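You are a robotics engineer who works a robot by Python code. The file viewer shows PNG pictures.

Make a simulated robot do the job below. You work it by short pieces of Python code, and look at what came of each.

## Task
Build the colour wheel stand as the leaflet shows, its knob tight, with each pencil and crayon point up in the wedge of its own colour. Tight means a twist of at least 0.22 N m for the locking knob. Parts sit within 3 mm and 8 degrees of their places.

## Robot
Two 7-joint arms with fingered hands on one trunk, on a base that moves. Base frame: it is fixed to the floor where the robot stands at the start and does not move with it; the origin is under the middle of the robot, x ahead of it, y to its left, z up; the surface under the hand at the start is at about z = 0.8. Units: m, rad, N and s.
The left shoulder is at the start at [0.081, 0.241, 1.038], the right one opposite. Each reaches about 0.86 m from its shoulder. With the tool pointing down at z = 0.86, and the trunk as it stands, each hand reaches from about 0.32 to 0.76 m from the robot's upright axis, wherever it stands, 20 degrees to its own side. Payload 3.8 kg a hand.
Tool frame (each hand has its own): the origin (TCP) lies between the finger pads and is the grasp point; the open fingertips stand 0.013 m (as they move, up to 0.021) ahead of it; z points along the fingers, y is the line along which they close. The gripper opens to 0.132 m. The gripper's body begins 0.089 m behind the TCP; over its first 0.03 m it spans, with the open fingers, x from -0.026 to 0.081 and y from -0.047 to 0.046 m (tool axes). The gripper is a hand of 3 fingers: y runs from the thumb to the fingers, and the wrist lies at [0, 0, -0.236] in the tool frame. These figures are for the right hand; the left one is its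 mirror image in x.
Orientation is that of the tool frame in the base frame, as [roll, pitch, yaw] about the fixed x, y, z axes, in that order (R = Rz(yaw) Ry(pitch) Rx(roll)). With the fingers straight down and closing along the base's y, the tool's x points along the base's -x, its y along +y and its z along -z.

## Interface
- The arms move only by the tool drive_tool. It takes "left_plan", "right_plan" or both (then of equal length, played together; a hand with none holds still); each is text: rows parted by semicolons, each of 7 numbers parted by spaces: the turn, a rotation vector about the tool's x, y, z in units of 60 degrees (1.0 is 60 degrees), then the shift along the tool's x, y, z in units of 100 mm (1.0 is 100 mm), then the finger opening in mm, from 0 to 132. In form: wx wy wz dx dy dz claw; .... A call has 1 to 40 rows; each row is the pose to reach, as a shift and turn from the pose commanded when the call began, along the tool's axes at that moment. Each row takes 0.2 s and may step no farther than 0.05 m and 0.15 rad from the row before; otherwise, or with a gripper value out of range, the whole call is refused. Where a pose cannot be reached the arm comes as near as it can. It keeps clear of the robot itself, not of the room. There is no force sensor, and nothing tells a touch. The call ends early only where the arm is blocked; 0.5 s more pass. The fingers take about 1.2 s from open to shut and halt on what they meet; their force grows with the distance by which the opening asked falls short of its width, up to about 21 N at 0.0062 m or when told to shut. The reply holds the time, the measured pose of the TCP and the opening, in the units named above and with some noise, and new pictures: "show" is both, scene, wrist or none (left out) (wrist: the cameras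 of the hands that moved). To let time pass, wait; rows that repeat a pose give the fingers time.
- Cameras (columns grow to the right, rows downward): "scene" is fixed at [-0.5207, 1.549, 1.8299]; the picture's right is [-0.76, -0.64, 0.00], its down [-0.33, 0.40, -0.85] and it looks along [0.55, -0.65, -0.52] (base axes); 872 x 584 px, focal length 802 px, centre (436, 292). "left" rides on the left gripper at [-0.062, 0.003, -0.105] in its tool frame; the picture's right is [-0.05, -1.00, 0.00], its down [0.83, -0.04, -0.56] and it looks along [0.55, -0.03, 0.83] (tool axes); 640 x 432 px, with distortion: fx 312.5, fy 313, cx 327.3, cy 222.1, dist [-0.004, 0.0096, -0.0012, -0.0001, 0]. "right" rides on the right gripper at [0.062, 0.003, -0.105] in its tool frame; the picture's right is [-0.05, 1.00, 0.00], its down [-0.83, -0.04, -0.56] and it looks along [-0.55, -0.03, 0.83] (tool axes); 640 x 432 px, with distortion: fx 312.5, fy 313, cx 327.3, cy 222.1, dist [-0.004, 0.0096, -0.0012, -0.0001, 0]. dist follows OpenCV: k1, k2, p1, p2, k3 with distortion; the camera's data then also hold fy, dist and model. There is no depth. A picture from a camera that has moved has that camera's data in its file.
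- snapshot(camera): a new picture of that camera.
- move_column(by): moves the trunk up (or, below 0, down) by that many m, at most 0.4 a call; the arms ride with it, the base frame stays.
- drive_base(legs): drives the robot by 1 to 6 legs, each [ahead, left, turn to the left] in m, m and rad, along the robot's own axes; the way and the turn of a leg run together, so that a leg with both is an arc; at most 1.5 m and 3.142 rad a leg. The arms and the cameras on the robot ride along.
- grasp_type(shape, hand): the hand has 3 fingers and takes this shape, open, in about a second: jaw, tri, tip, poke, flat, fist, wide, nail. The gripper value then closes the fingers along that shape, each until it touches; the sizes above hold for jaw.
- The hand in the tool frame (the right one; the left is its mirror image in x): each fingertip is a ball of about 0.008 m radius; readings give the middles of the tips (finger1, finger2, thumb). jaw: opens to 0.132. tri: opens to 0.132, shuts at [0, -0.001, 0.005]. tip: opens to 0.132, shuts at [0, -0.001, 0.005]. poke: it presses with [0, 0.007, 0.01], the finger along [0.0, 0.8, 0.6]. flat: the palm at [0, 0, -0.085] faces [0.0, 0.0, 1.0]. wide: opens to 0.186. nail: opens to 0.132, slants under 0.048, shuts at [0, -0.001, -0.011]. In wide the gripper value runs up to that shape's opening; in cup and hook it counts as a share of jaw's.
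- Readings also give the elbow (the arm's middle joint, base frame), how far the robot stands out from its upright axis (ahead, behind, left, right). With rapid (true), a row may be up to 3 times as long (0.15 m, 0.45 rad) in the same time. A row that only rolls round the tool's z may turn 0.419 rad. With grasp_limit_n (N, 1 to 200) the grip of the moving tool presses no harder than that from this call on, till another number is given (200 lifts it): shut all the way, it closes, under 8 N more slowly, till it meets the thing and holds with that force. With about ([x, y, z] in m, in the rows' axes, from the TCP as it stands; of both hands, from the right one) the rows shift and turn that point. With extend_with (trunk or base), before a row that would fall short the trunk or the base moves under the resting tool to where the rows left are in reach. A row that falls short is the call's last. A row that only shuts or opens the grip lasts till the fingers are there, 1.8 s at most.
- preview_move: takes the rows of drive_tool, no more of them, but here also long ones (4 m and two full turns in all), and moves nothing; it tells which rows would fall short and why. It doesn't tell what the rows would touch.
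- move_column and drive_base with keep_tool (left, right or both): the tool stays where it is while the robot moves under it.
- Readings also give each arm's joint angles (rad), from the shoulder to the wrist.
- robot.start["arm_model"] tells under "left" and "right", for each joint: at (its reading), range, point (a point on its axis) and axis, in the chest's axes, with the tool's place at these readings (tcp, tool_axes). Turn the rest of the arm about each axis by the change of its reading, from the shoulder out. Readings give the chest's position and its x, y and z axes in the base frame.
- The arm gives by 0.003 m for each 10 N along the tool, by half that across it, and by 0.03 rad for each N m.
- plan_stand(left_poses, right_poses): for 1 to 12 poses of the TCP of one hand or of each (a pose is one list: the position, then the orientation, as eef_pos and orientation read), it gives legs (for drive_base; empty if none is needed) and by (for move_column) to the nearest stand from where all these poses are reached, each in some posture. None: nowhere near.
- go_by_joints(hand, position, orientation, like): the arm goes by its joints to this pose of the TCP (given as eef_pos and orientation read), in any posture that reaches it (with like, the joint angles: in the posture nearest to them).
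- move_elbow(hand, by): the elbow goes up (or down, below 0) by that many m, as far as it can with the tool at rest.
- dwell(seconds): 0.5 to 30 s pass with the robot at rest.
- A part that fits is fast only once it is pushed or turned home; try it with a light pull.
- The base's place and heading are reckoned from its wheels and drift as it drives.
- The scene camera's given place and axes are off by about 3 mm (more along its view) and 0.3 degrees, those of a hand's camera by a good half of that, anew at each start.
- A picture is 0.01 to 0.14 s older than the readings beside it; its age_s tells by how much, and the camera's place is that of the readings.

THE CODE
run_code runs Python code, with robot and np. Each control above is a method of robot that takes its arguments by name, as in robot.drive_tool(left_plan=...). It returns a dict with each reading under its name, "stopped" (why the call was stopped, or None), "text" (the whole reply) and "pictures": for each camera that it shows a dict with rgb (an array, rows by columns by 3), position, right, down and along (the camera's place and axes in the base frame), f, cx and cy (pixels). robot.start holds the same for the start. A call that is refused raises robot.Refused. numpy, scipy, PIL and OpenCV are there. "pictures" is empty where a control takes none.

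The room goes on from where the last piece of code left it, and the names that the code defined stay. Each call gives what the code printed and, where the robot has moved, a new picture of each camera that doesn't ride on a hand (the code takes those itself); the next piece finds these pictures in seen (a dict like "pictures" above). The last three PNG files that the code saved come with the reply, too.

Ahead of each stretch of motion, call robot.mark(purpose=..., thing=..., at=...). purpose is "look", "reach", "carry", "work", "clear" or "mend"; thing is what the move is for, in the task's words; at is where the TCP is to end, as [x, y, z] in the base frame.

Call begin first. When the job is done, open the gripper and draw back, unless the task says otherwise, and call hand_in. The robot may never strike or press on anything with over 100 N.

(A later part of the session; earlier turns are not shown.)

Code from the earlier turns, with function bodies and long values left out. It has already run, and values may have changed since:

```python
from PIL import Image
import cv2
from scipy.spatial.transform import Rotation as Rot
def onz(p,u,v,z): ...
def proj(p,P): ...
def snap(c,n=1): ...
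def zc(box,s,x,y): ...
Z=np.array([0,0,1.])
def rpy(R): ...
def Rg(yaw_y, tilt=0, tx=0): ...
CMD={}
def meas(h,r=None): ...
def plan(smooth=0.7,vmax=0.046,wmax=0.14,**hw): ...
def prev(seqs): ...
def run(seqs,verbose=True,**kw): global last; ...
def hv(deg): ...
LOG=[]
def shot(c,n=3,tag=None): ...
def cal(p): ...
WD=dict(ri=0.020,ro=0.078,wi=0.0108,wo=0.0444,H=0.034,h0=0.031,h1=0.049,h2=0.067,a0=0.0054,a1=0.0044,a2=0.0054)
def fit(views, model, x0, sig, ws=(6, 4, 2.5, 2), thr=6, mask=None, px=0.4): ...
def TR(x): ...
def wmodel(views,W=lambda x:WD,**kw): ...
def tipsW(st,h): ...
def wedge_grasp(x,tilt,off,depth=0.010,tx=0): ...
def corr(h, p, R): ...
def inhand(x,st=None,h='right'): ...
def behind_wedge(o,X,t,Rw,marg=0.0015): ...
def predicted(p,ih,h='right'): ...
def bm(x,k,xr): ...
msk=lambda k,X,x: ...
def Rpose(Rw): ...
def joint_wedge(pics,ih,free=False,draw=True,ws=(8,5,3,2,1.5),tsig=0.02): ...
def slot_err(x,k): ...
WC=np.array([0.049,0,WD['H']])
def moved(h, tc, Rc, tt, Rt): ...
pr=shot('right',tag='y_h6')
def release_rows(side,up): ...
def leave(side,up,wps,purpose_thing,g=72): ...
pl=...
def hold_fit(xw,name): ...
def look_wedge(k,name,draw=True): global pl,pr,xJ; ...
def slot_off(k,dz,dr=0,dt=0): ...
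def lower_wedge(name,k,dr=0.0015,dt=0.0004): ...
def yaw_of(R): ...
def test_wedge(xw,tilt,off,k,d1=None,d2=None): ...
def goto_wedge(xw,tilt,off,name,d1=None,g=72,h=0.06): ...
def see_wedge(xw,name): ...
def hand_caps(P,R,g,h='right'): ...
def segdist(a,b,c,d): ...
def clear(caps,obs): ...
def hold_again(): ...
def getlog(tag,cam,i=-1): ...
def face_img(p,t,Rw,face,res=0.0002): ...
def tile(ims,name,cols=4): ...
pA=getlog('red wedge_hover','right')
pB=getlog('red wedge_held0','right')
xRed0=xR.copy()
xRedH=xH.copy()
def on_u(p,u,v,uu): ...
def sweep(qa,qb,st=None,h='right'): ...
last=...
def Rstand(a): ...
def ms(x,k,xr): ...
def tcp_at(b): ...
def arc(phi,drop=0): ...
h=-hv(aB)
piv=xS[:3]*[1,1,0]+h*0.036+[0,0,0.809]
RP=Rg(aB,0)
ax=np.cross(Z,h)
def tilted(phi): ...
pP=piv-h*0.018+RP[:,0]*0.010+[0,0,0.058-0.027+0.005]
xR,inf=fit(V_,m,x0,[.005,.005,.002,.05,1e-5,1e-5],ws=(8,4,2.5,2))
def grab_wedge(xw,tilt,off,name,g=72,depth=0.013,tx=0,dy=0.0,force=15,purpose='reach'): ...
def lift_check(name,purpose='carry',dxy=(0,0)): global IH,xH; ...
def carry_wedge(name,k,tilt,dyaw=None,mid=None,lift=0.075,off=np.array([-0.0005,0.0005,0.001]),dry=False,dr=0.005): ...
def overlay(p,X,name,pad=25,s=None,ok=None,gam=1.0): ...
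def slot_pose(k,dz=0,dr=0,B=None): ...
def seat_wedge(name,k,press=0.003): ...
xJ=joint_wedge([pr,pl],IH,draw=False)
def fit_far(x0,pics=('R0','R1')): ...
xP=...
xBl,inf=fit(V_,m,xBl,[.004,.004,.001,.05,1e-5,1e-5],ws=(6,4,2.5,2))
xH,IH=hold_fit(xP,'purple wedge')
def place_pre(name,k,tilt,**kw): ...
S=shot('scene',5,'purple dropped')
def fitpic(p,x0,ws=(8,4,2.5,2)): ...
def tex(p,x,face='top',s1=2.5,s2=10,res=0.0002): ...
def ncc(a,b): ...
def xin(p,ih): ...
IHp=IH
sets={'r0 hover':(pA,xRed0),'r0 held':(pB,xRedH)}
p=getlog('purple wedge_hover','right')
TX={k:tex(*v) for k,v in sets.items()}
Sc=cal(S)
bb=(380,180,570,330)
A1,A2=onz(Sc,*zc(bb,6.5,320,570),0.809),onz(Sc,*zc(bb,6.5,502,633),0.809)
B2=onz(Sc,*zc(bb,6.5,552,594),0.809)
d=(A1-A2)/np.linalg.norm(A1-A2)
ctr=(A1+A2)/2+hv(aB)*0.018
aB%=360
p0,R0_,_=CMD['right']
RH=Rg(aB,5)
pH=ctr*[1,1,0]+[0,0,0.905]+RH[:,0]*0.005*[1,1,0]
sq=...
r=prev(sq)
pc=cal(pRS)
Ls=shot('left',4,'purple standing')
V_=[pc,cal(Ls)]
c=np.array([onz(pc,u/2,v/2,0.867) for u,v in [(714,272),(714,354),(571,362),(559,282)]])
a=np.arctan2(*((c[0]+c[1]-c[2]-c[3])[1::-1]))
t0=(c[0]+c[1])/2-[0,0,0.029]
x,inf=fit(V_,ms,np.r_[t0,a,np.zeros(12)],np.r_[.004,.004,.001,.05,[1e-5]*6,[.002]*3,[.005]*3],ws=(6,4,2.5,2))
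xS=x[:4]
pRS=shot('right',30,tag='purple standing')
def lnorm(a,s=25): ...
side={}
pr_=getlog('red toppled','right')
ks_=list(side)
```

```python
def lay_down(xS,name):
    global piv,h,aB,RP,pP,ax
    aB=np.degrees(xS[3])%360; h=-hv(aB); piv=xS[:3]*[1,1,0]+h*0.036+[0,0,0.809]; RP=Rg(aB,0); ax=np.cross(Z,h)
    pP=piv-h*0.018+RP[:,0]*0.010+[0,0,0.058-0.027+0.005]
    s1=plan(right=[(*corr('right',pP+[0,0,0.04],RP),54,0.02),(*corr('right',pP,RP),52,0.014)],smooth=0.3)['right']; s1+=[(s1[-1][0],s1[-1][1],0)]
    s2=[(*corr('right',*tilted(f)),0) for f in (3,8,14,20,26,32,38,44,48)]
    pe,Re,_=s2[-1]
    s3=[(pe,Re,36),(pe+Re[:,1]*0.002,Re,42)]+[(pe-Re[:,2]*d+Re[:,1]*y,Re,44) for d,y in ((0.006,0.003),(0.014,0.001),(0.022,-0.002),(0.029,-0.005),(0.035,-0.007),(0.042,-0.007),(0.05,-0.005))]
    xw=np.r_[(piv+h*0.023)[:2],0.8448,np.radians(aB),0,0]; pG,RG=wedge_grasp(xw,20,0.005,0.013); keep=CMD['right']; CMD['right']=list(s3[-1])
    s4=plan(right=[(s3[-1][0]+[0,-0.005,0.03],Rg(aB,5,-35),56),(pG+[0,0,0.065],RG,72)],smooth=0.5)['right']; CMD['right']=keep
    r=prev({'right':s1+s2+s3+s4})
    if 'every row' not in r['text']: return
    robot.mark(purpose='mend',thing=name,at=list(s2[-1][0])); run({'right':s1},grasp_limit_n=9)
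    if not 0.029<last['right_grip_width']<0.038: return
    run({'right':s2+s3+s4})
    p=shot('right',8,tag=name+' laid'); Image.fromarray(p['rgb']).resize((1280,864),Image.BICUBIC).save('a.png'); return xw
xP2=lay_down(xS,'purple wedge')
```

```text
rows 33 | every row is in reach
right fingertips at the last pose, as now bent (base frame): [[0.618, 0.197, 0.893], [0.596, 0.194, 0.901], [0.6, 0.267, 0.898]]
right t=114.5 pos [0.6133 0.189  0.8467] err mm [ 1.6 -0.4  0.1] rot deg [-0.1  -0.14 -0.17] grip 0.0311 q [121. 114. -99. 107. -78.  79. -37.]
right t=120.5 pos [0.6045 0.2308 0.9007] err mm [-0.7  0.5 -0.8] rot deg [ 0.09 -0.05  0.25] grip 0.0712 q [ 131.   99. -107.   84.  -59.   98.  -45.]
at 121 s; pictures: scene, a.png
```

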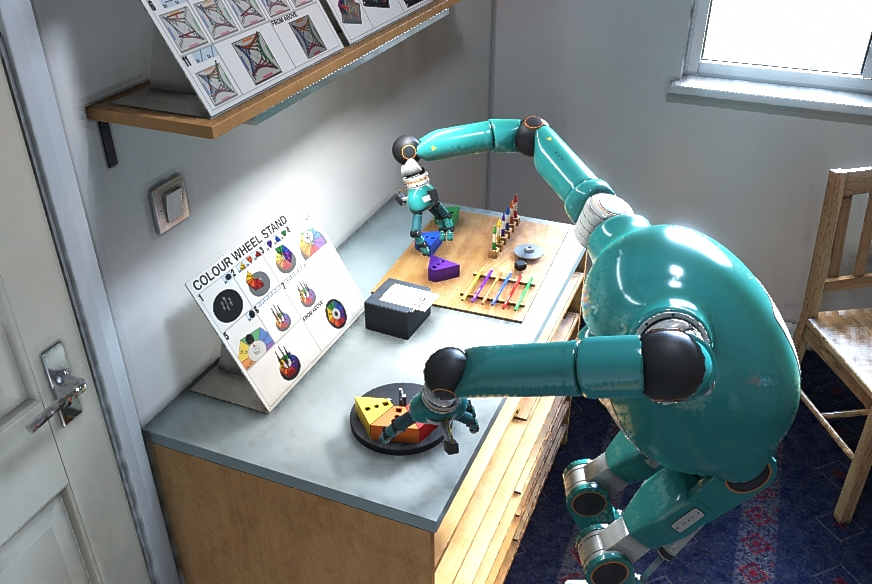

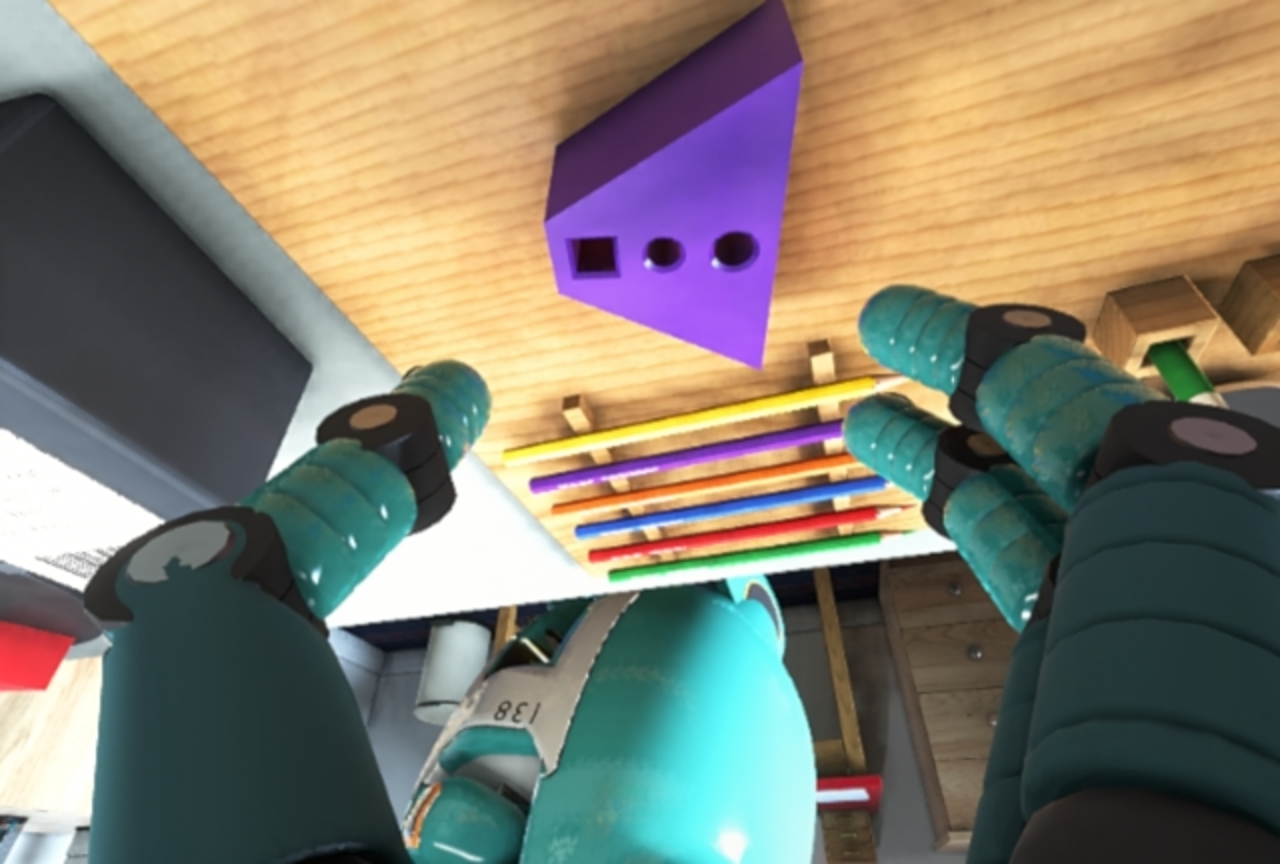

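```python
pl_=LOG[-1]; xP2=fitpic(pl_,xP2,ws=(12,8,4,2.5,2)); xP2[4:]=0; print(xP2[:3],np.degrees(xP2[3]))
xH,IH=grab_wedge(xP2,20,0.0055,'purple wedge',purpose='mend',force=200)
ph=shot('right',20,'p2 held'); xh=xH.copy()
ok=lift_check('purple wedge'); pli=shot('right',20,'p2 lift')
sets.update({'p2 hover':(pl_,xP2),'p2 held':(ph,xh),'p2 lift':(pli,xH.copy())})
ks_=['p hover','p held','p lift','p2 hover','p2 held','p2 lift','r0 held','r1 held']
for s1,s2 in ((2.5,10),(1.5,5)):
    TX={k:lnorm(tex(*sets[k],'top',s1,s2),15) for k in ks_}
    print(np.array([[ncc(TX[a],TX[b]) for b in ks_] for a in ks_]).round(2)); print(np.array([[ncc(TX[a],TX[b][::-1]) for b in ks_] for a in ks_]).round(2))
    if s1==2.5: tile(list(TX.values()),'c.png',3)
```

```text
[0.5978 0.2282 0.8442] 275.34607341053413
right t=123.3 pos [0.6051 0.2267 0.8351] err mm [-0.8  0.1 -1.6] rot deg [-0.22  0.09  0.11] grip 0.0524 q [ 127.   97. -114.   85.  -58.   88.  -47.]
[0.5992 0.2251 0.8463] [274.7587   0.1286   0.3524] 129 0.83 0.21
tips in wedge frame [[ 0.083   0.0154  0.0163]
 [ 0.0828 -0.0074  0.0249]
 [ 0.0133  0.004   0.0202]]
right t=124.8 pos [0.6062 0.2266 0.8775] err mm [ 0.3 -0.   0.8] rot deg [-0.22  0.09  0.11] grip 0.0521 q [ 131.   99. -111.   84.  -58.   94.  -46.]
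shift in hand mm [-1.7  0.1  4.5] deg [0.1 0.1 0. ] 0.85 0.21 [[0.0121, 0.0341, 0.0049], [-0.0127, 0.0347, 0.005], [-0.0001, -0.0347, 0.0045]]
[[ 1.    0.3   0.24  0.37  0.38  0.4   0.26  0.24]
 [ 0.3   1.    0.76  0.35  0.34  0.36  0.02  0.14]
 [ 0.24  0.76  1.    0.34  0.3   0.34 -0.    0.11]
 [ 0.37  0.35  0.34  1.    0.24  0.23  0.25  0.31]
 [ 0.38  0.34  0.3   0.24  1.    0.73  0.16  0.12]
 [ 0.4   0.36  0.34  0.23  0.73  1.    0.17  0.09]
 [ 0.26  0.02 -0.    0.25  0.16  0.17  1.    0.49]
 [ 0.24  0.14  0.11  0.31  0.12  0.09  0.49  1.  ]]
[[ 0.15  0.11  0.11 -0.12 -0.01  0.05 -0.08  0.14]
 [ 0.11  0.14  0.13  0.1   0.06  0.05 -0.12  0.05]
 [ 0.11  0.13  0.13  0.04  0.05  0.03 -0.12  0.05]
 [-0.12  0.1   0.04 -0.05 -0.15 -0.13 -0.08  0.16]
 [-0.01  0.06  0.05 -0.15  0.05  0.11 -0.08  0.06]
 [ 0.05  0.05  0.03 -0.13  0.11  0.14 -0.05  0.06]
 [-0.08 -0.12 -0.12 -0.08 -0.08 -0.05  0.02  0.07]
 [ 0.14  0.05  0.05  0.16  0.06  0.06  0.07  0.17]]
[[1.   0.23 0.19 0.25 0.3  0.29 0.11 0.12]
 [0.23 1.   0.51 0.25 0.26 0.29 0.03 0.09]
 [0.19 0.51 1.   0.25 0.24 0.25 0.   0.08]
 [0.25 0.25 0.25 1.   0.22 0.22 0.14 0.21]
 [0.3  0.26 0.24 0.22 1.   0.67 0.11 0.1 ]
 [0.29 0.29 0.25 0.22 0.67 1.   0.11 0.09]
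 [0.11 0.03 0.   0.14 0.11 0.11 1.   0.36]
 [0.12 0.09 0.08 0.21 0.1  0.09 0.36 1.  ]]
[[ 0.07  0.05  0.05 -0.05  0.02  0.04 -0.03  0.07]
 [ 0.05  0.04  0.04  0.06  0.03  0.05 -0.03  0.05]
 [ 0.05  0.04  0.02  0.03  0.01  0.01 -0.05  0.03]
 [-0.05  0.06  0.03  0.02 -0.08 -0.08 -0.01  0.08]
 [ 0.02  0.03  0.01 -0.08  0.03  0.05 -0.    0.06]
 [ 0.04  0.05  0.01 -0.08  0.05  0.05  0.    0.05]
 [-0.03 -0.03 -0.05 -0.01 -0.    0.    0.02  0.02]
 [ 0.07  0.05  0.03  0.08  0.06  0.05  0.02  0.08]]
at 125 s; pictures: scene, a.png, b.png, c.png
```

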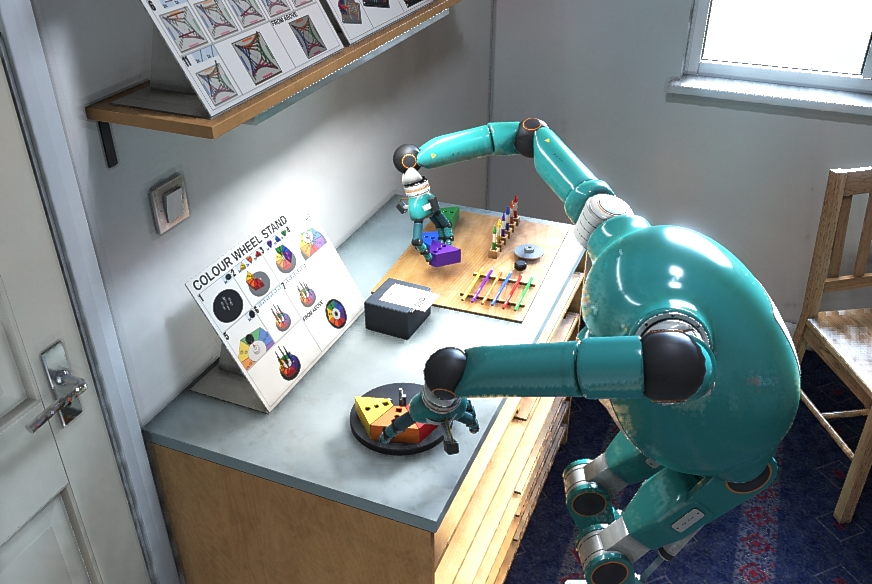

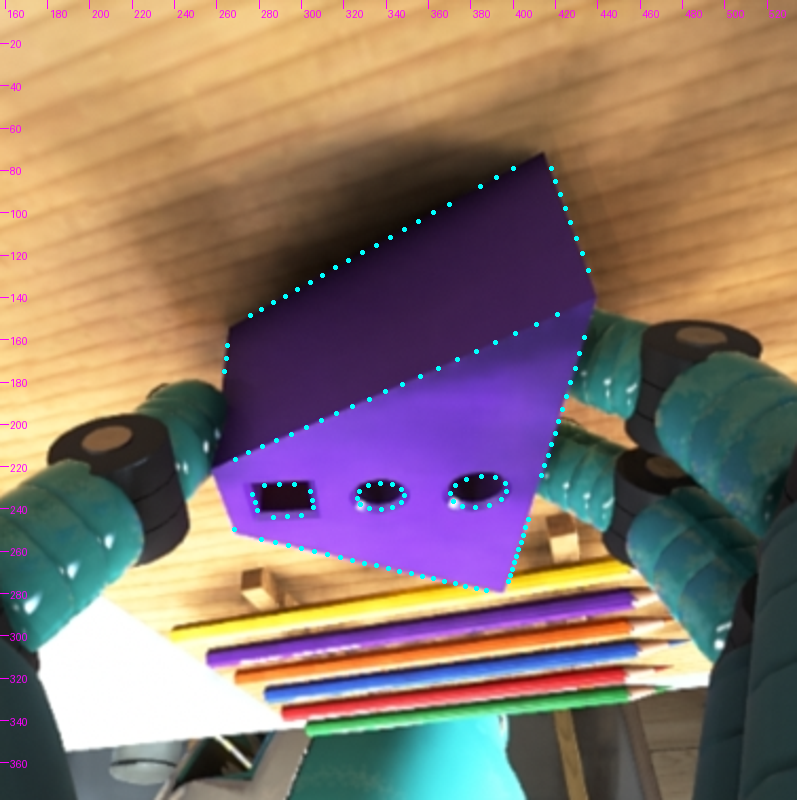

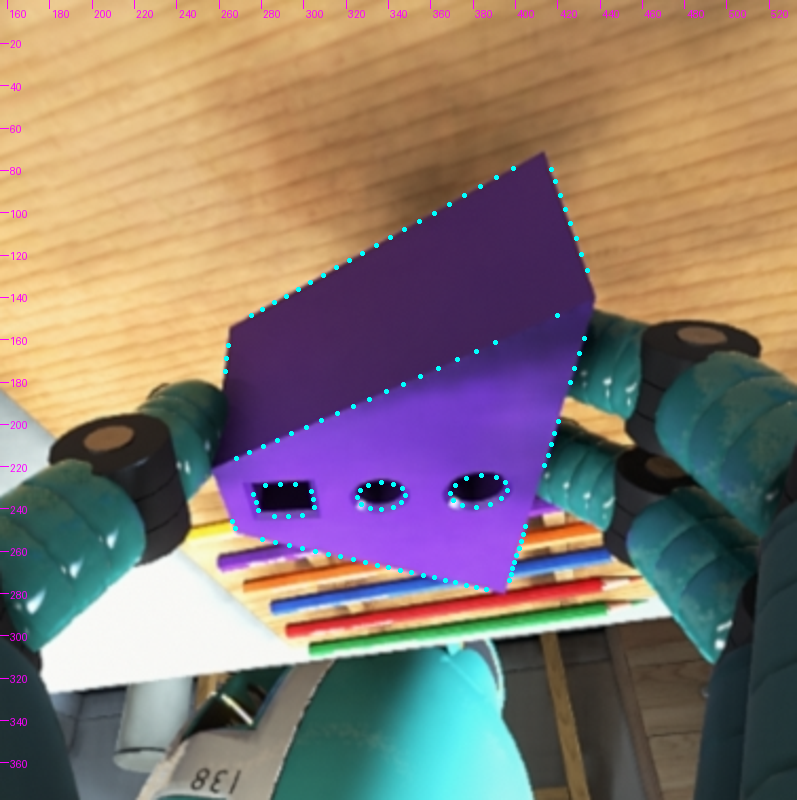

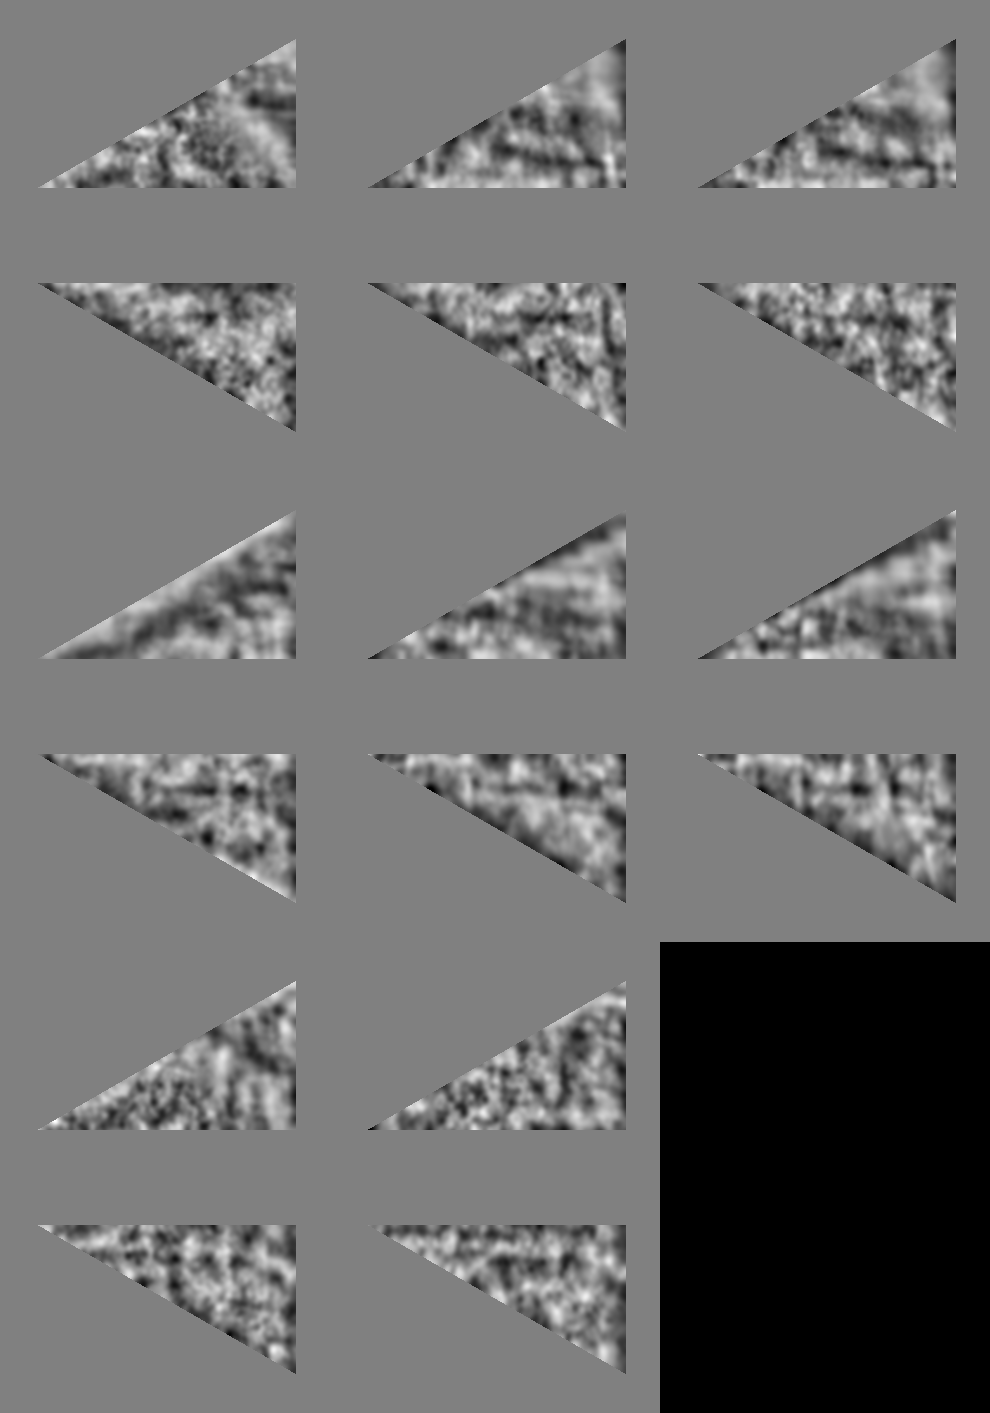

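```python
r=robot.snapshot(camera='right'); print(r.keys(), r['text'][:300])
for q in LOG:
    if q['cam']=='right':
        P,R=meas('right',q['st']); M=np.stack([q['right'],q['down'],q['along']],1)
        print(q['tag'],((R.T@(q['position']-P))*1000).round(1),(R.T@q['along']).round(4),(R.T@q['right']).round(4))
```

```text
dict_keys(['stopped', 'text', 'taken', 'pictures']) taken
y_pre [  59.6    5.9 -103.9] [-0.5538 -0.0292  0.8321] [-0.0515  0.9986  0.0009]
y_held0 [  60.8    5.  -105.3] [-0.5551 -0.0292  0.8313] [-0.0524  0.9986  0.    ]
y_h1 [  62.1    2.7 -105.8] [-0.5556 -0.0291  0.8309] [-0.0527  0.9987 -0.0002]
y_h2 [  61.5    1.9 -104.7] [-0.554  -0.0287  0.832 ] [-0.0499  0.9987  0.0012]
y_h3 [  63.8    1.6 -104.7] [-0.5537 -0.0264  0.8323] [-0.053   0.9986 -0.0037]
y_h4 [  62.6    2.7 -105.5] [-0.5529 -0.03    0.8327] [-0.0511  0.9987  0.002 ]
y_h5 [  61.4    1.2 -104.4] [-0.5548 -0.0282  0.8314] [-0.0521  0.9987 -0.001 ]
y_h6 [  63.9    3.5 -105.7] [-0.5543 -0.0283  0.8317] [-0.0514  0.9986 -0.0002]
o_hover [  60.1    1.9 -103.8] [-0.5543 -0.0286  0.8319] [-0.0532  0.9987 -0.001 ]
orange wedge_held0 [  62.4    4.  -105.1] [-0.5532 -0.0292  0.8326] [-0.0532  0.9986 -0.0003]
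orange wedge [  63.9    2.6 -106.7] [-0.5556 -0.0275  0.831 ] [-0.0499  0.9988 -0.0003]
orange wedge [  60.9    4.4 -105.5] [-0.5564 -0.0305  0.8304] [-0.0522  0.9987  0.0018]
orange wedge [  61.4    2.1 -104.5] [-0.5529 -0.0267  0.8329] [-0.0525  0.9986 -0.0028]
red wedge_hover [  60.4    3.3 -103.8] [-0.5549 -0.0281  0.8315] [-0.0521  0.9987 -0.0009]
red wedge_held0 [  60.4    2.9 -105.2] [-0.5543 -0.0303  0.8317] [-0.0522  0.9985  0.0015]
red wedge [  59.     2.9 -105.5] [-0.5567 -0.0292  0.8302] [-0.051   0.9987  0.001 ]
red standing [  62.6    3.1 -103.6] [-0.556  -0.0278  0.8308] [-0.0511  0.9987 -0.0009]
red toppled [  60.6    3.1 -105.4] [-0.5522 -0.0283  0.8334] [-0.0516  0.9986 -0.0004]
red tilted [  59.     3.5 -103.9] [-0.553  -0.0306  0.8326] [-0.0521  0.9987  0.0021]
red laid [  61.8    2.5 -103.7] [-0.5553 -0.0271  0.8311] [-0.0502  0.9987 -0.0009]
red wedge_held0 [  61.2    4.4 -105. ] [-0.5555 -0.03    0.8309] [-0.0527  0.9985  0.0009]
red wedge_lift [  61.     3.2 -105.8] [-0.5548 -0.0295  0.8315] [-0.054   0.9986 -0.0007]
red wedge [  61.7    4.2 -105.5] [-0.5561 -0.0291  0.8307] [-0.0526  0.9986 -0.0002]
red wedge [  62.3    2.4 -104.5] [-0.554  -0.0283  0.832 ] [-0.051   0.9987  0.0001]
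red wedge [  61.8    2.6 -105.2] [-0.5543 -0.027   0.8319] [-0.0521  0.9987 -0.0023]
purple wedge_hover [  61.6    1.7 -102.2] [-0.5544 -0.0288  0.8317] [-0.0517  0.9987  0.0003]
purple wedge_held0 [  61.6    3.7 -105.7] [-0.5539 -0.0293  0.8321] [-0.0511  0.9987  0.0011]
purple wedge_lift [  61.9    4.3 -104.5] [-0.5542 -0.0291  0.832 ] [-0.0505  0.9987  0.0011]
purple standing [  59.9    2.4 -105.1] [-0.5545 -0.0277  0.8318] [-0.0525  0.9986 -0.0018]
purple standing [  59.9    2.4 -105.1] [-0.5545 -0.0277  0.8318] [-0.0525  0.9986 -0.0018]
purple wedge laid [  61.5    3.6 -104.4] [-0.5541 -0.0312  0.832 ] [-0.0541  0.9985  0.0015]
purple wedge_held0 [  62.7    2.3 -107.1] [-0.5546 -0.0314  0.8315] [-0.0524  0.9987  0.0028]
p2 held [  62.7    2.3 -107.1] [-0.5546 -0.0314  0.8315] [-0.0524  0.9987  0.0028]
purple wedge_lift [  61.2    2.6 -102.8] [-0.5551 -0.031   0.8312] [-0.0524  0.9986  0.0023]
p2 lift [  61.2    2.6 -102.8] [-0.5551 -0.031   0.8312] [-0.0524  0.9986  0.0023]
at 125 s; pictures: none, as the robot has not moved
```

```python
CAMT={'right':(np.array([0.0615,0.003,-0.1049]),np.array([[-0.0520,0.9986,0.0],[0,0,0],[-0.5545,-0.0289,0.8317]])),'left':(np.array([-0.0615,0.003,-0.1049]),np.array([[-0.052,-0.9986,0.0],[0,0,0],[0.5545,-0.0289,0.8317]]))}
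for h_ in CAMT:
    M=CAMT[h_][1]; M[2]/=np.linalg.norm(M[2]); M[0]-=M[2]*(M[0]@M[2]); M[0]/=np.linalg.norm(M[0]); M[1]=np.cross(M[2],M[0])
print(CAMT['right'][1][1],CAMT['left'][1][1])
BIAS={'right':np.array([-0.0003,0.0003,0.0003]),'left':np.array([-0.0018,-0.0009,0.0005])}
def avgR(Rs): return Rot.from_matrix(np.array(Rs)).mean().as_matrix()
def shot(c,n=3,tag=None,free=True):
    p=snap(c,n); p['cam']=c; st={k:v for k,v in last.items() if k not in('pictures','text')}; p['tag']=tag
    if c=='right':
        t,M=CAMT[c]; Rp=np.stack([p['right'],p['down'],p['along']],1)@M; Rp=avgR([Rp]); Pp=p['position']-Rp@t; Pm,Rm=meas(c)
        Ps,Rs=[Pp,Pm],[Rp,Rm]
        if free and np.linalg.norm((Pp+Pm)/2-CMD[c][0])<0.004: Ps+=[CMD[c][0]+BIAS[c]]*2; Rs+=[CMD[c][1]]
        P,R=np.mean(Ps,0),avgR(Rs); p['raw']=(Pp,Rp,Pm,Rm,CMD[c][0].copy(),CMD[c][1].copy())
        p.update(position=P+R@t,right=R@M[0],down=R@M[1],along=R@M[2]); st[c+'_eef_pos']=P; st[c+'_orientation']=rpy(R); last[c+'_eef_pos']=P; last[c+'_orientation']=rpy(R)
    p['st']=st; LOG.append(p); return p
def corr(h,p,R): return p-BIAS[h],R
p=shot('right',3,'p2 lift b'); xH=fitpic(p,xH); IH=inhand(xH); print(IH[0])
o=carry_wedge('purple wedge',4,20,off=BIAS['right'])
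if o is not None and np.abs(o[0][:2]).max()<0.011: lower_wedge('purple wedge',4)
```

```text
[-0.8306 -0.0432 -0.5552] [ 0.8306 -0.0432 -0.5552]
[-0.0108  0.0018 -0.006 ]
rows 19 | every row is in reach
right fingertips at the last pose, as now bent (base frame): [[0.278, 0.597, 0.882], [0.258, 0.607, 0.891], [0.298, 0.664, 0.887]]
right t=129.0 pos [0.285  0.631  0.8897] err mm [ 0.6 -1.  -0.9] rot deg [0.08 0.09 0.03] grip 0.0518 q [ 142.   44. -105.   92.  -46.   58.   39.]
fit 871 0.57 0.23 scale -0.0000 H 0.0360 
cam [[ 0.0016 -0.0011 -0.0005  0.0018 -0.0041  0.0035]
 [-0.0017 -0.0039  0.0008 -0.0038  0.003  -0.0027]]
hole-peg (radial,tang,z) mm [ 4.34 -0.92 46.49] rot deg [0.13 0.04 0.41]
right t=130.1 pos [0.2879 0.6338 0.8686] err mm [ 1.2 -0.2 -0. ] rot deg [ 0.06  0.09 -0.17] grip 0.0518 q [ 140.   43. -106.   92.  -48.   56.   39.]
fit 771 0.55 0.21 scale -0.0000 H 0.0360 
cam [[ 0.0009 -0.0017 -0.001   0.0013 -0.003   0.0048]
 [-0.0012 -0.0039  0.0007 -0.0037  0.001  -0.0024]]
hole-peg (radial,tang,z) mm [ 1.25  0.12 25.17] rot deg [-0.02  0.2  -0.18]
at 130 s; pictures: scene, a.png, b.png
```

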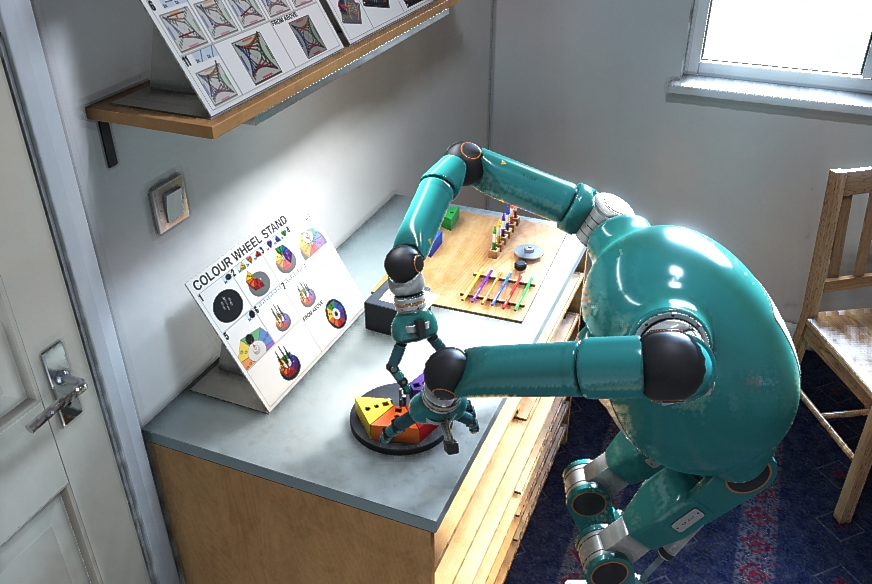

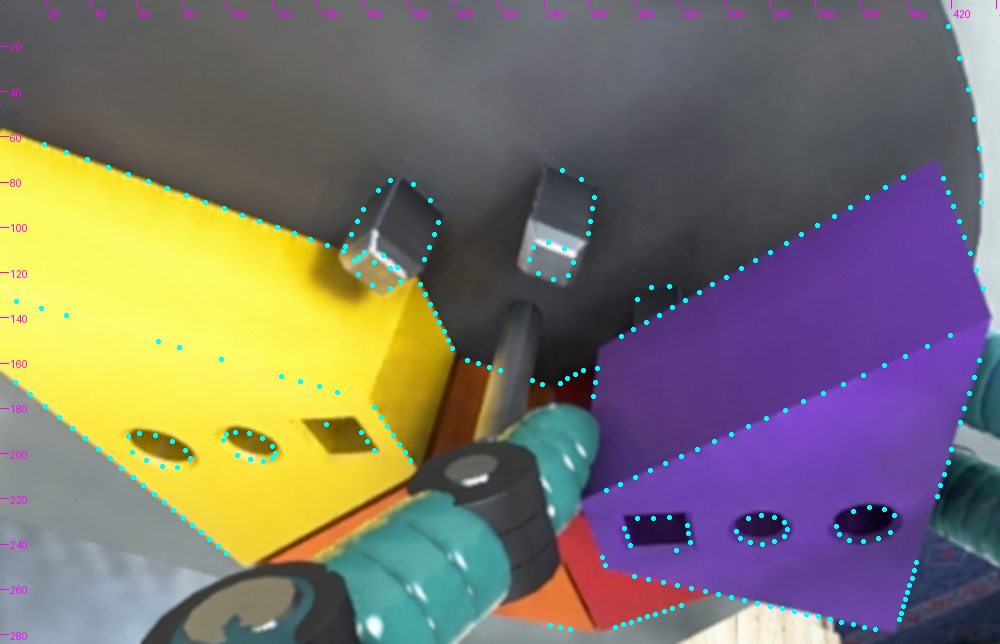

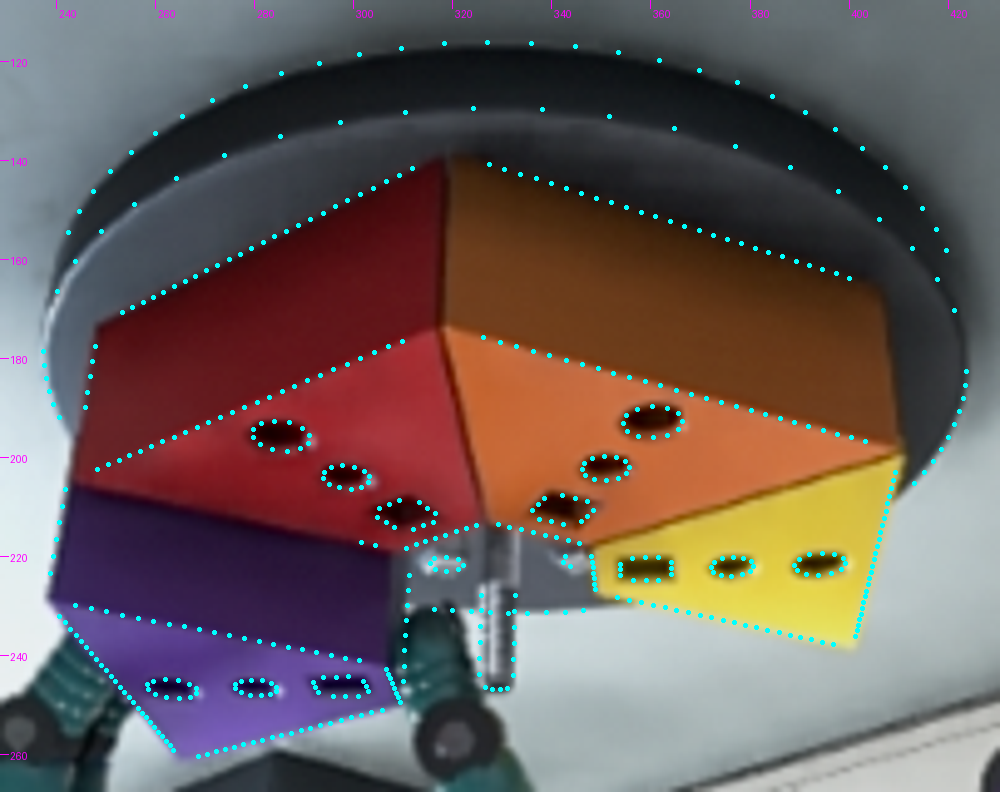

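```python
def look_wedge(k,name,draw=True,free=True):
    global pr,pl,xJ
    pr=shot('right',tag=name,free=free); pl=shot('left',tag=name)
    xJ=joint_wedge([pr,pl],IH,draw=draw); return slot_err(xJ,k)
def seat_wedge(name,k,press=0.003):
    p1,R1_=moved('right',*TR(xJ),*slot_pose(k,0.022)); p2,R2_=moved('right',*TR(xJ),*slot_pose(k,-press))
    robot.mark(purpose='work',thing=name,at=list(p2))
    run({'right':[(p1,R1_,0)]+[(p1+(p2-p1)*s,R2_,0) for s in (0.12,0.27,0.47,0.67,0.86,1)]})
    return look_wedge(k,name,free=False)
def goto_wedge(xw,tilt,off,name,d1=None,g=72,h=0.06,mid=None):
    p0,R0_,g0=CMD['right']; pG,RG=wedge_grasp(xw,tilt,off); pH=pG+[0,0,h]; y0,y1=yaw_of(R0_),yaw_of(RG); a=(y1-y0+180)%360-180
    if d1 and np.sign(a)!=d1: a+=360*d1
    md=np.array(mid) if mid is not None else (p0+pH)/2*[1,1,0]+[0,0,0.985]; d0=(md-p0)*[1,1,0]; d0/=np.linalg.norm(d0); d2=(pH-md)*[1,1,0]; d2/=np.linalg.norm(d2)
    sq=plan(right=[(p0+d0*0.02+[0,0,0.04],R0_,g0),(md,Rg(y0+a/2,tilt),g),(pH-d2*0.02+[0,0,0.05],RG,g),(pH,RG,g)]); r=prev(sq)
    if 'every row' not in r['text']: return None
    robot.mark(purpose='reach',thing=name,at=list(pG)); run(sq); return see_wedge(xw,name)
e,w=seat_wedge('purple wedge',4)
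if abs(e[2])<0.0012:
    r=test_wedge(xBl,20,0.005,5)
    if 'every row' in r['text']:
        leave(1,0.002,None,'purple wedge'); PLACED=[1,2,3,4]
        xBl=goto_wedge(xBl,20,0.005,'blue wedge',mid=[0.57,0.42,0.985])
```

```text
right t=131.8 pos [0.2871 0.6358 0.8433] err mm [-0.2  0.5  2.8] rot deg [ 0.18 -0.01  0.19] grip 0.0518 q [ 138.   42. -107.   92.  -49.   53.   39.]
fit 735 0.65 0.27 scale -0.0000 H 0.0360 
cam [[ 0.0008 -0.0022 -0.0013 -0.0005  0.0007  0.0007]
 [-0.0021 -0.0045  0.001  -0.0058  0.0036 -0.0048]]
hole-peg (radial,tang,z) mm [ 0.1  -0.86 -0.21] rot deg [-0.05 -0.07 -0.28]
rows 40 | every row is in reach
right fingertips at the last pose, as now bent (base frame): [[0.36, 0.623, 0.84], [0.341, 0.61, 0.849], [0.312, 0.673, 0.845]]
rows 19 | every row is in reach
right fingertips at the last pose, as now bent (base frame): [[0.683, 0.11, 0.89], [0.676, 0.131, 0.898], [0.755, 0.148, 0.895]]
right t=138.1 pos [0.7175 0.1327 0.899 ] err mm [ 0.7 -0.1  0.6] rot deg [0.04 0.22 0.16] grip 0.0708 q [ 127.  107. -111.   61.  -50.   86.   -3.]
[0.7152 0.1372 0.8451] 200.40107471471464 141 0.62 0.16
at 138 s; pictures: scene, a.png, b.png
```

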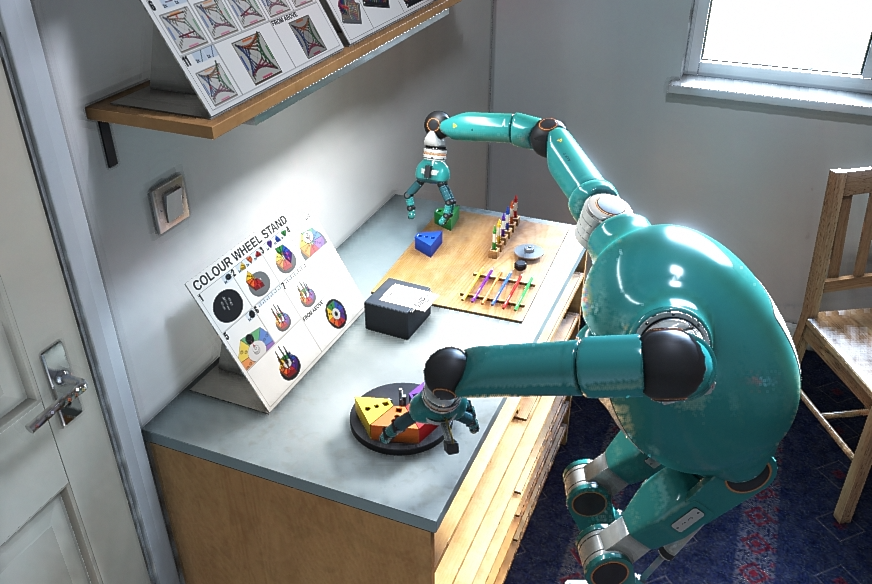

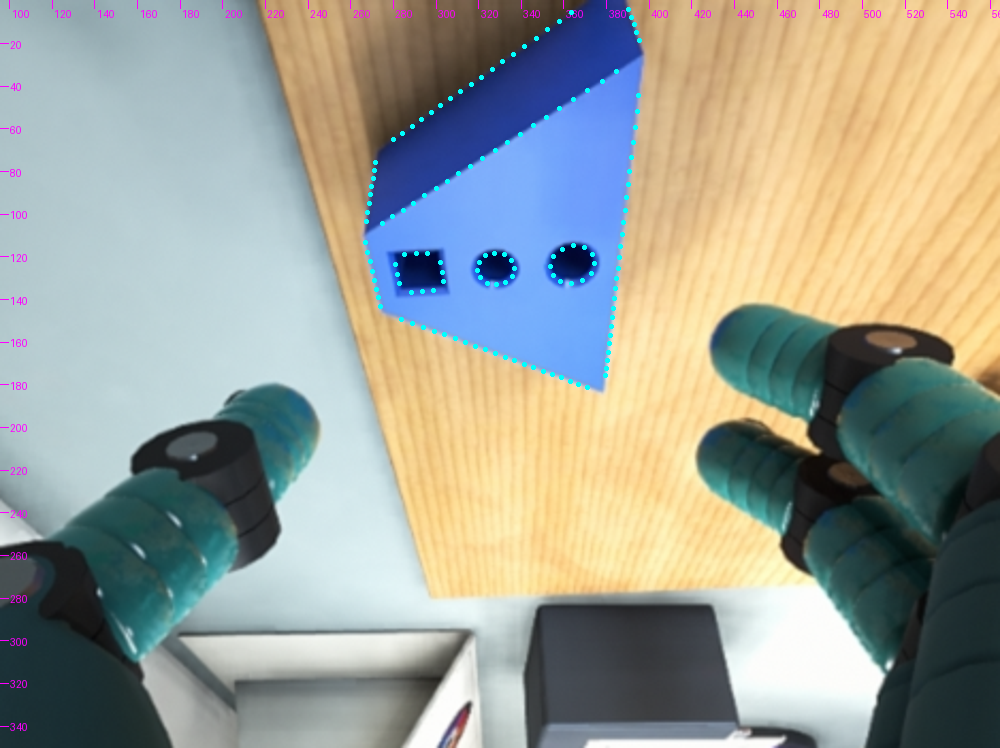

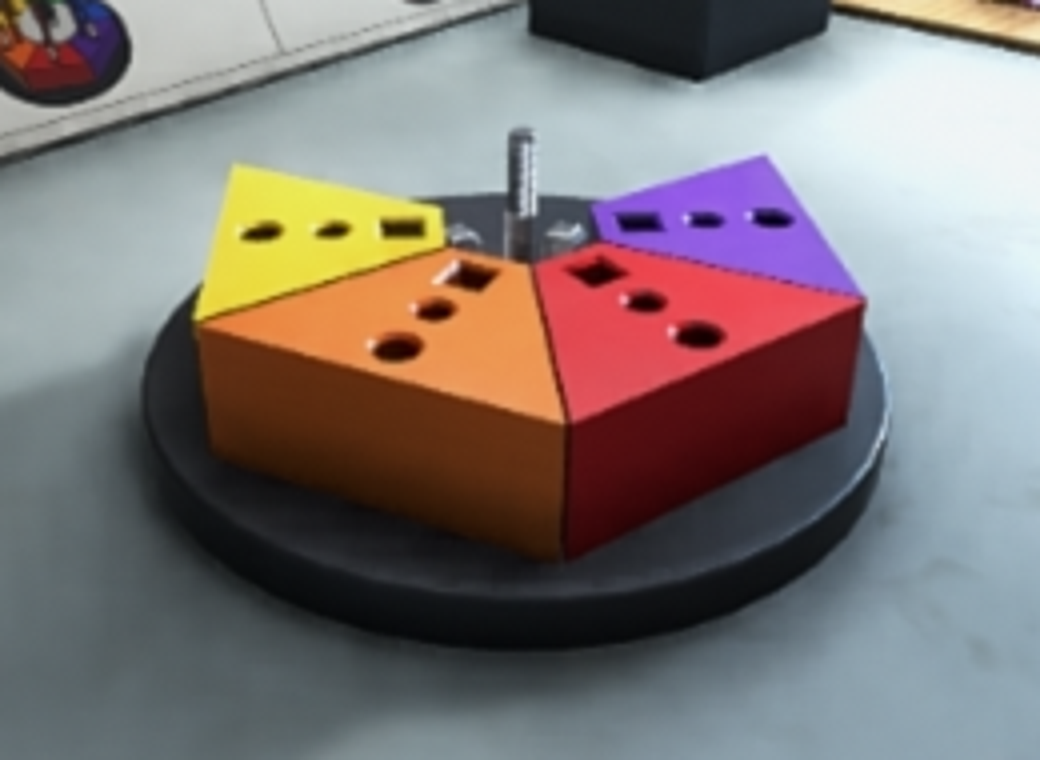

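```python
xH,IH=grab_wedge(xBl,20,0.0058,'blue wedge',force=200)
place_pre('blue wedge',5,20,mid=[0.58,0.41,0.975],off=BIAS['right'])
```

```text
right t=140.9 pos [0.7178 0.1305 0.8368] err mm [1.3 1.2 0.3] rot deg [0.04 0.22 0.06] grip 0.0526 q [ 118.  106. -114.   63.  -43.   76.   -8.]
[0.712  0.1366 0.8456] [199.6959  -0.0026   0.5443] 126 0.75 0.13
tips in wedge frame [[ 0.082   0.0174  0.0192]
 [ 0.0808 -0.0046  0.0269]
 [ 0.0121  0.006   0.0232]]
right t=142.3 pos [0.7151 0.1311 0.8768] err mm [-1.4  1.8  0.3] rot deg [ 0.07  0.12 -0.16] grip 0.0523 q [ 121.  107. -109.   63.  -48.   82.   -4.]
shift in hand mm [-0.1 -0.3  0.4] deg [-0.1  0.1  0. ] 0.77 0.14 [[0.0117, 0.0335, 0.0053], [-0.0118, 0.0337, 0.0049], [0.0, -0.0349, 0.0037]]
rows 22 | every row is in reach
right fingertips at the last pose, as now bent (base frame): [[0.363, 0.621, 0.883], [0.344, 0.608, 0.891], [0.314, 0.672, 0.887]]
right t=146.9 pos [0.3358 0.6447 0.8921] err mm [-0.   0.9  0.7] rot deg [0.27 0.06 0.  ] grip 0.052 q [132.  28. -93.  56. -52.  95. -29.]
fit 916 0.6 0.29 scale 0.0000 H 0.0360 
cam [[ 0.0016 -0.0038 -0.0005 -0.0103 -0.0075  0.0092]
 [-0.0006 -0.0035  0.0011 -0.0027 -0.0016 -0.0024]]
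hole-peg (radial,tang,z) mm [ 3.36 -0.01 46.54] rot deg [3.55 0.68 0.81]
at 147 s; pictures: scene, a.png, b.png
```

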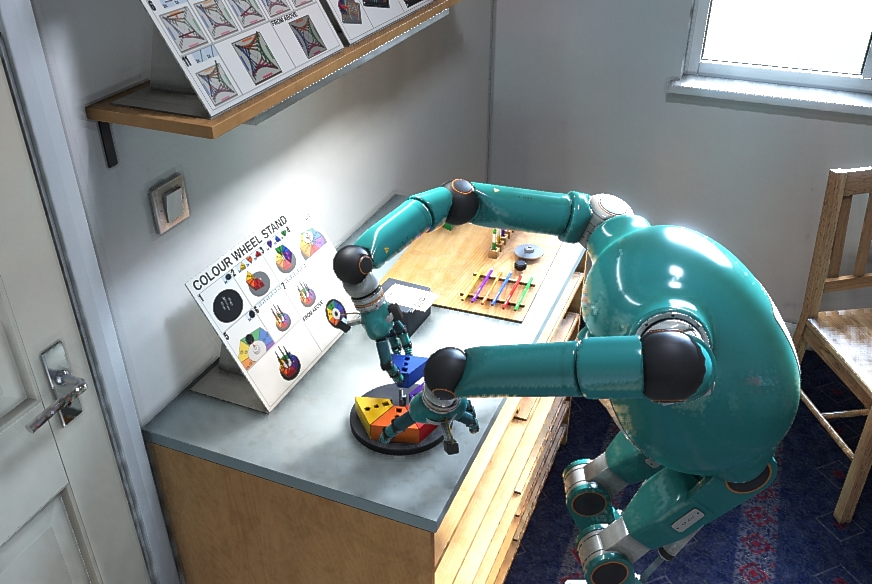

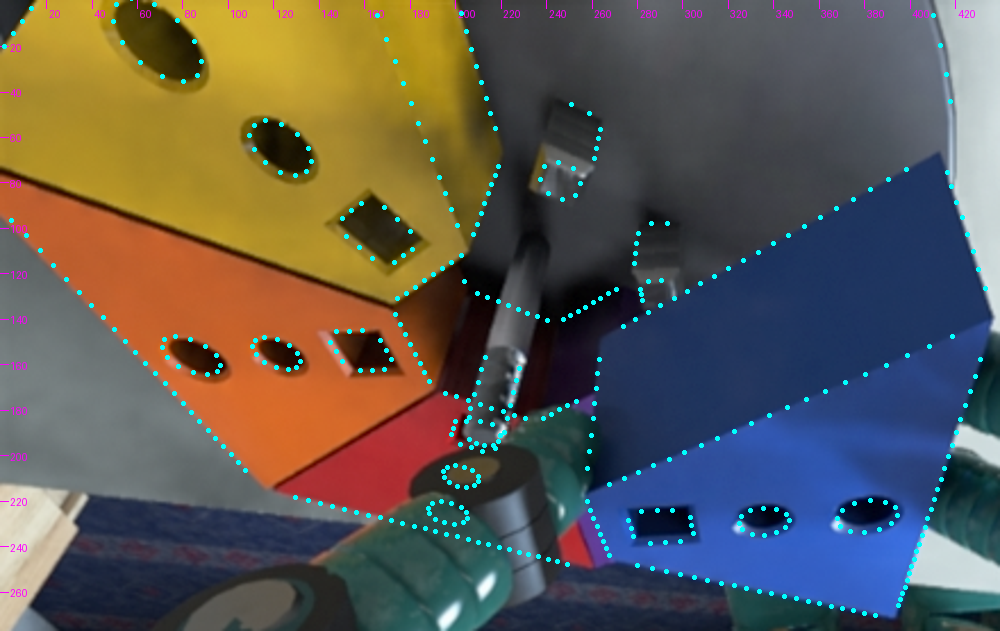

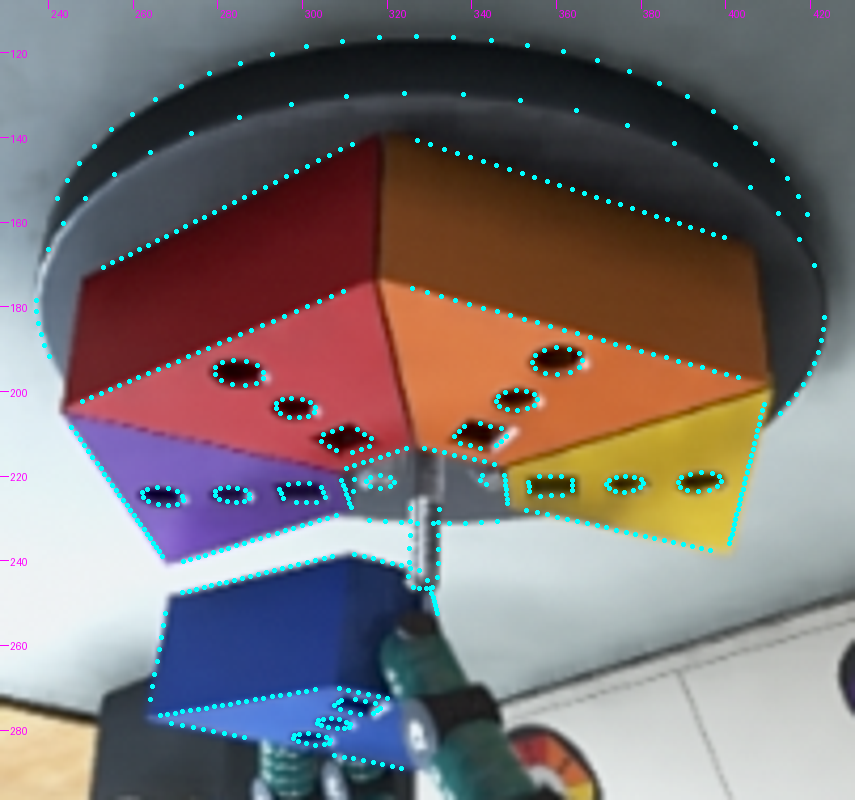

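```python
old=IH; xn=fitpic(pr,xin(pr,IH)); new=inhand(xn,pr['st'])
print(old[0],new[0],np.degrees(Rot.from_matrix(new[1]@old[1].T).as_rotvec()))
t,Rw=TR(xn); print('tips in wedge frame',(tipsW(pr['st'],'right')-t)@Rw+WC,last['right_fingertips'])
a=getlog('blue wedge_lift','right')['rgb']; b=pr['rgb']
I=Image.new('RGB',(1280,1400)); I.paste(Image.fromarray(a).crop((200,50,480,300)).resize((784,700),Image.BICUBIC),(0,0)); I.paste(Image.fromarray(b).crop((200,50,480,300)).resize((784,700),Image.BICUBIC),(0,700)); I.crop((0,0,784,1400)).save('a.png')
```

```text
[-0.0105  0.0017 -0.0053] [-0.0101  0.0015 -0.0037] [ 0.2654  2.897  -0.235 ]
tips in wedge frame [[ 0.0811  0.0168  0.0197]
 [ 0.0814 -0.0046  0.0293]
 [ 0.0127  0.006   0.0247]] [[0.0117, 0.0335, 0.0053], [-0.0118, 0.0337, 0.0049], [0.0, -0.0349, 0.0037]]
at 147 s; pictures: a.png
```

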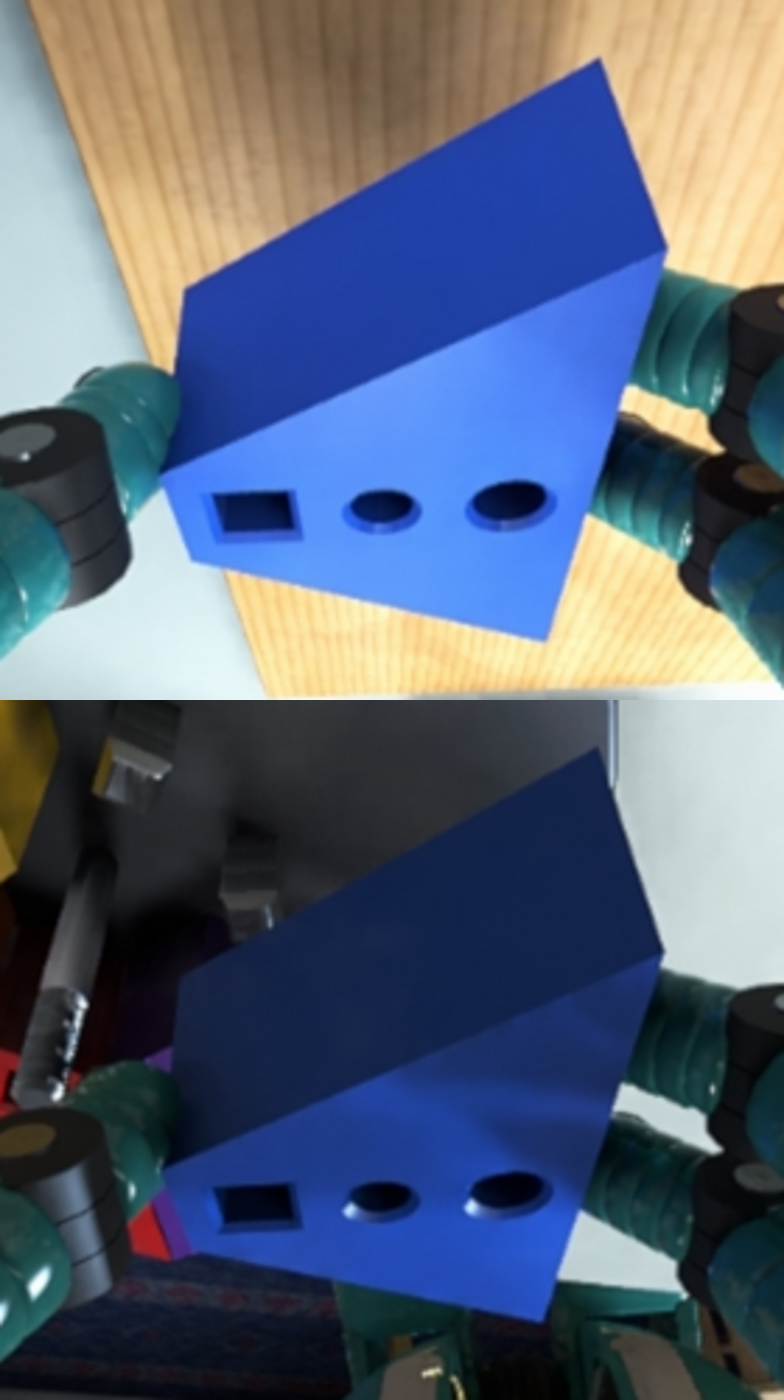

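```python
IH=new; xJ=joint_wedge([pr,pl],IH,draw=False); slot_err(xJ,5)
lower_wedge('blue wedge',5)
```

```text
fit 916 0.6 0.29 scale 0.0000 H 0.0360 
cam [[ 0.0016 -0.0038 -0.0005 -0.0102 -0.0075  0.0092]
 [-0.0006 -0.0035  0.0011 -0.0027 -0.0016 -0.0024]]
hole-peg (radial,tang,z) mm [ 3.36 -0.01 46.54] rot deg [3.55 0.68 0.81]
right t=148.1 pos [0.3365 0.6466 0.8707] err mm [0.3 0.  1.7] rot deg [-0.04  0.13  0.03] grip 0.052 q [129.  25. -93.  50. -51.  97. -31.]
fit 817 0.6 0.3 scale -0.0000 H 0.0360 
cam [[ 0.0025 -0.0042 -0.0027 -0.0075 -0.0056 -0.0011]
 [-0.0017 -0.0038  0.0008 -0.0037  0.0021 -0.004 ]]
hole-peg (radial,tang,z) mm [ 0.82 -1.68 24.2 ] rot deg [-0.35 -0.39 -0.52]
at 148 s; pictures: scene, a.png, b.png
```

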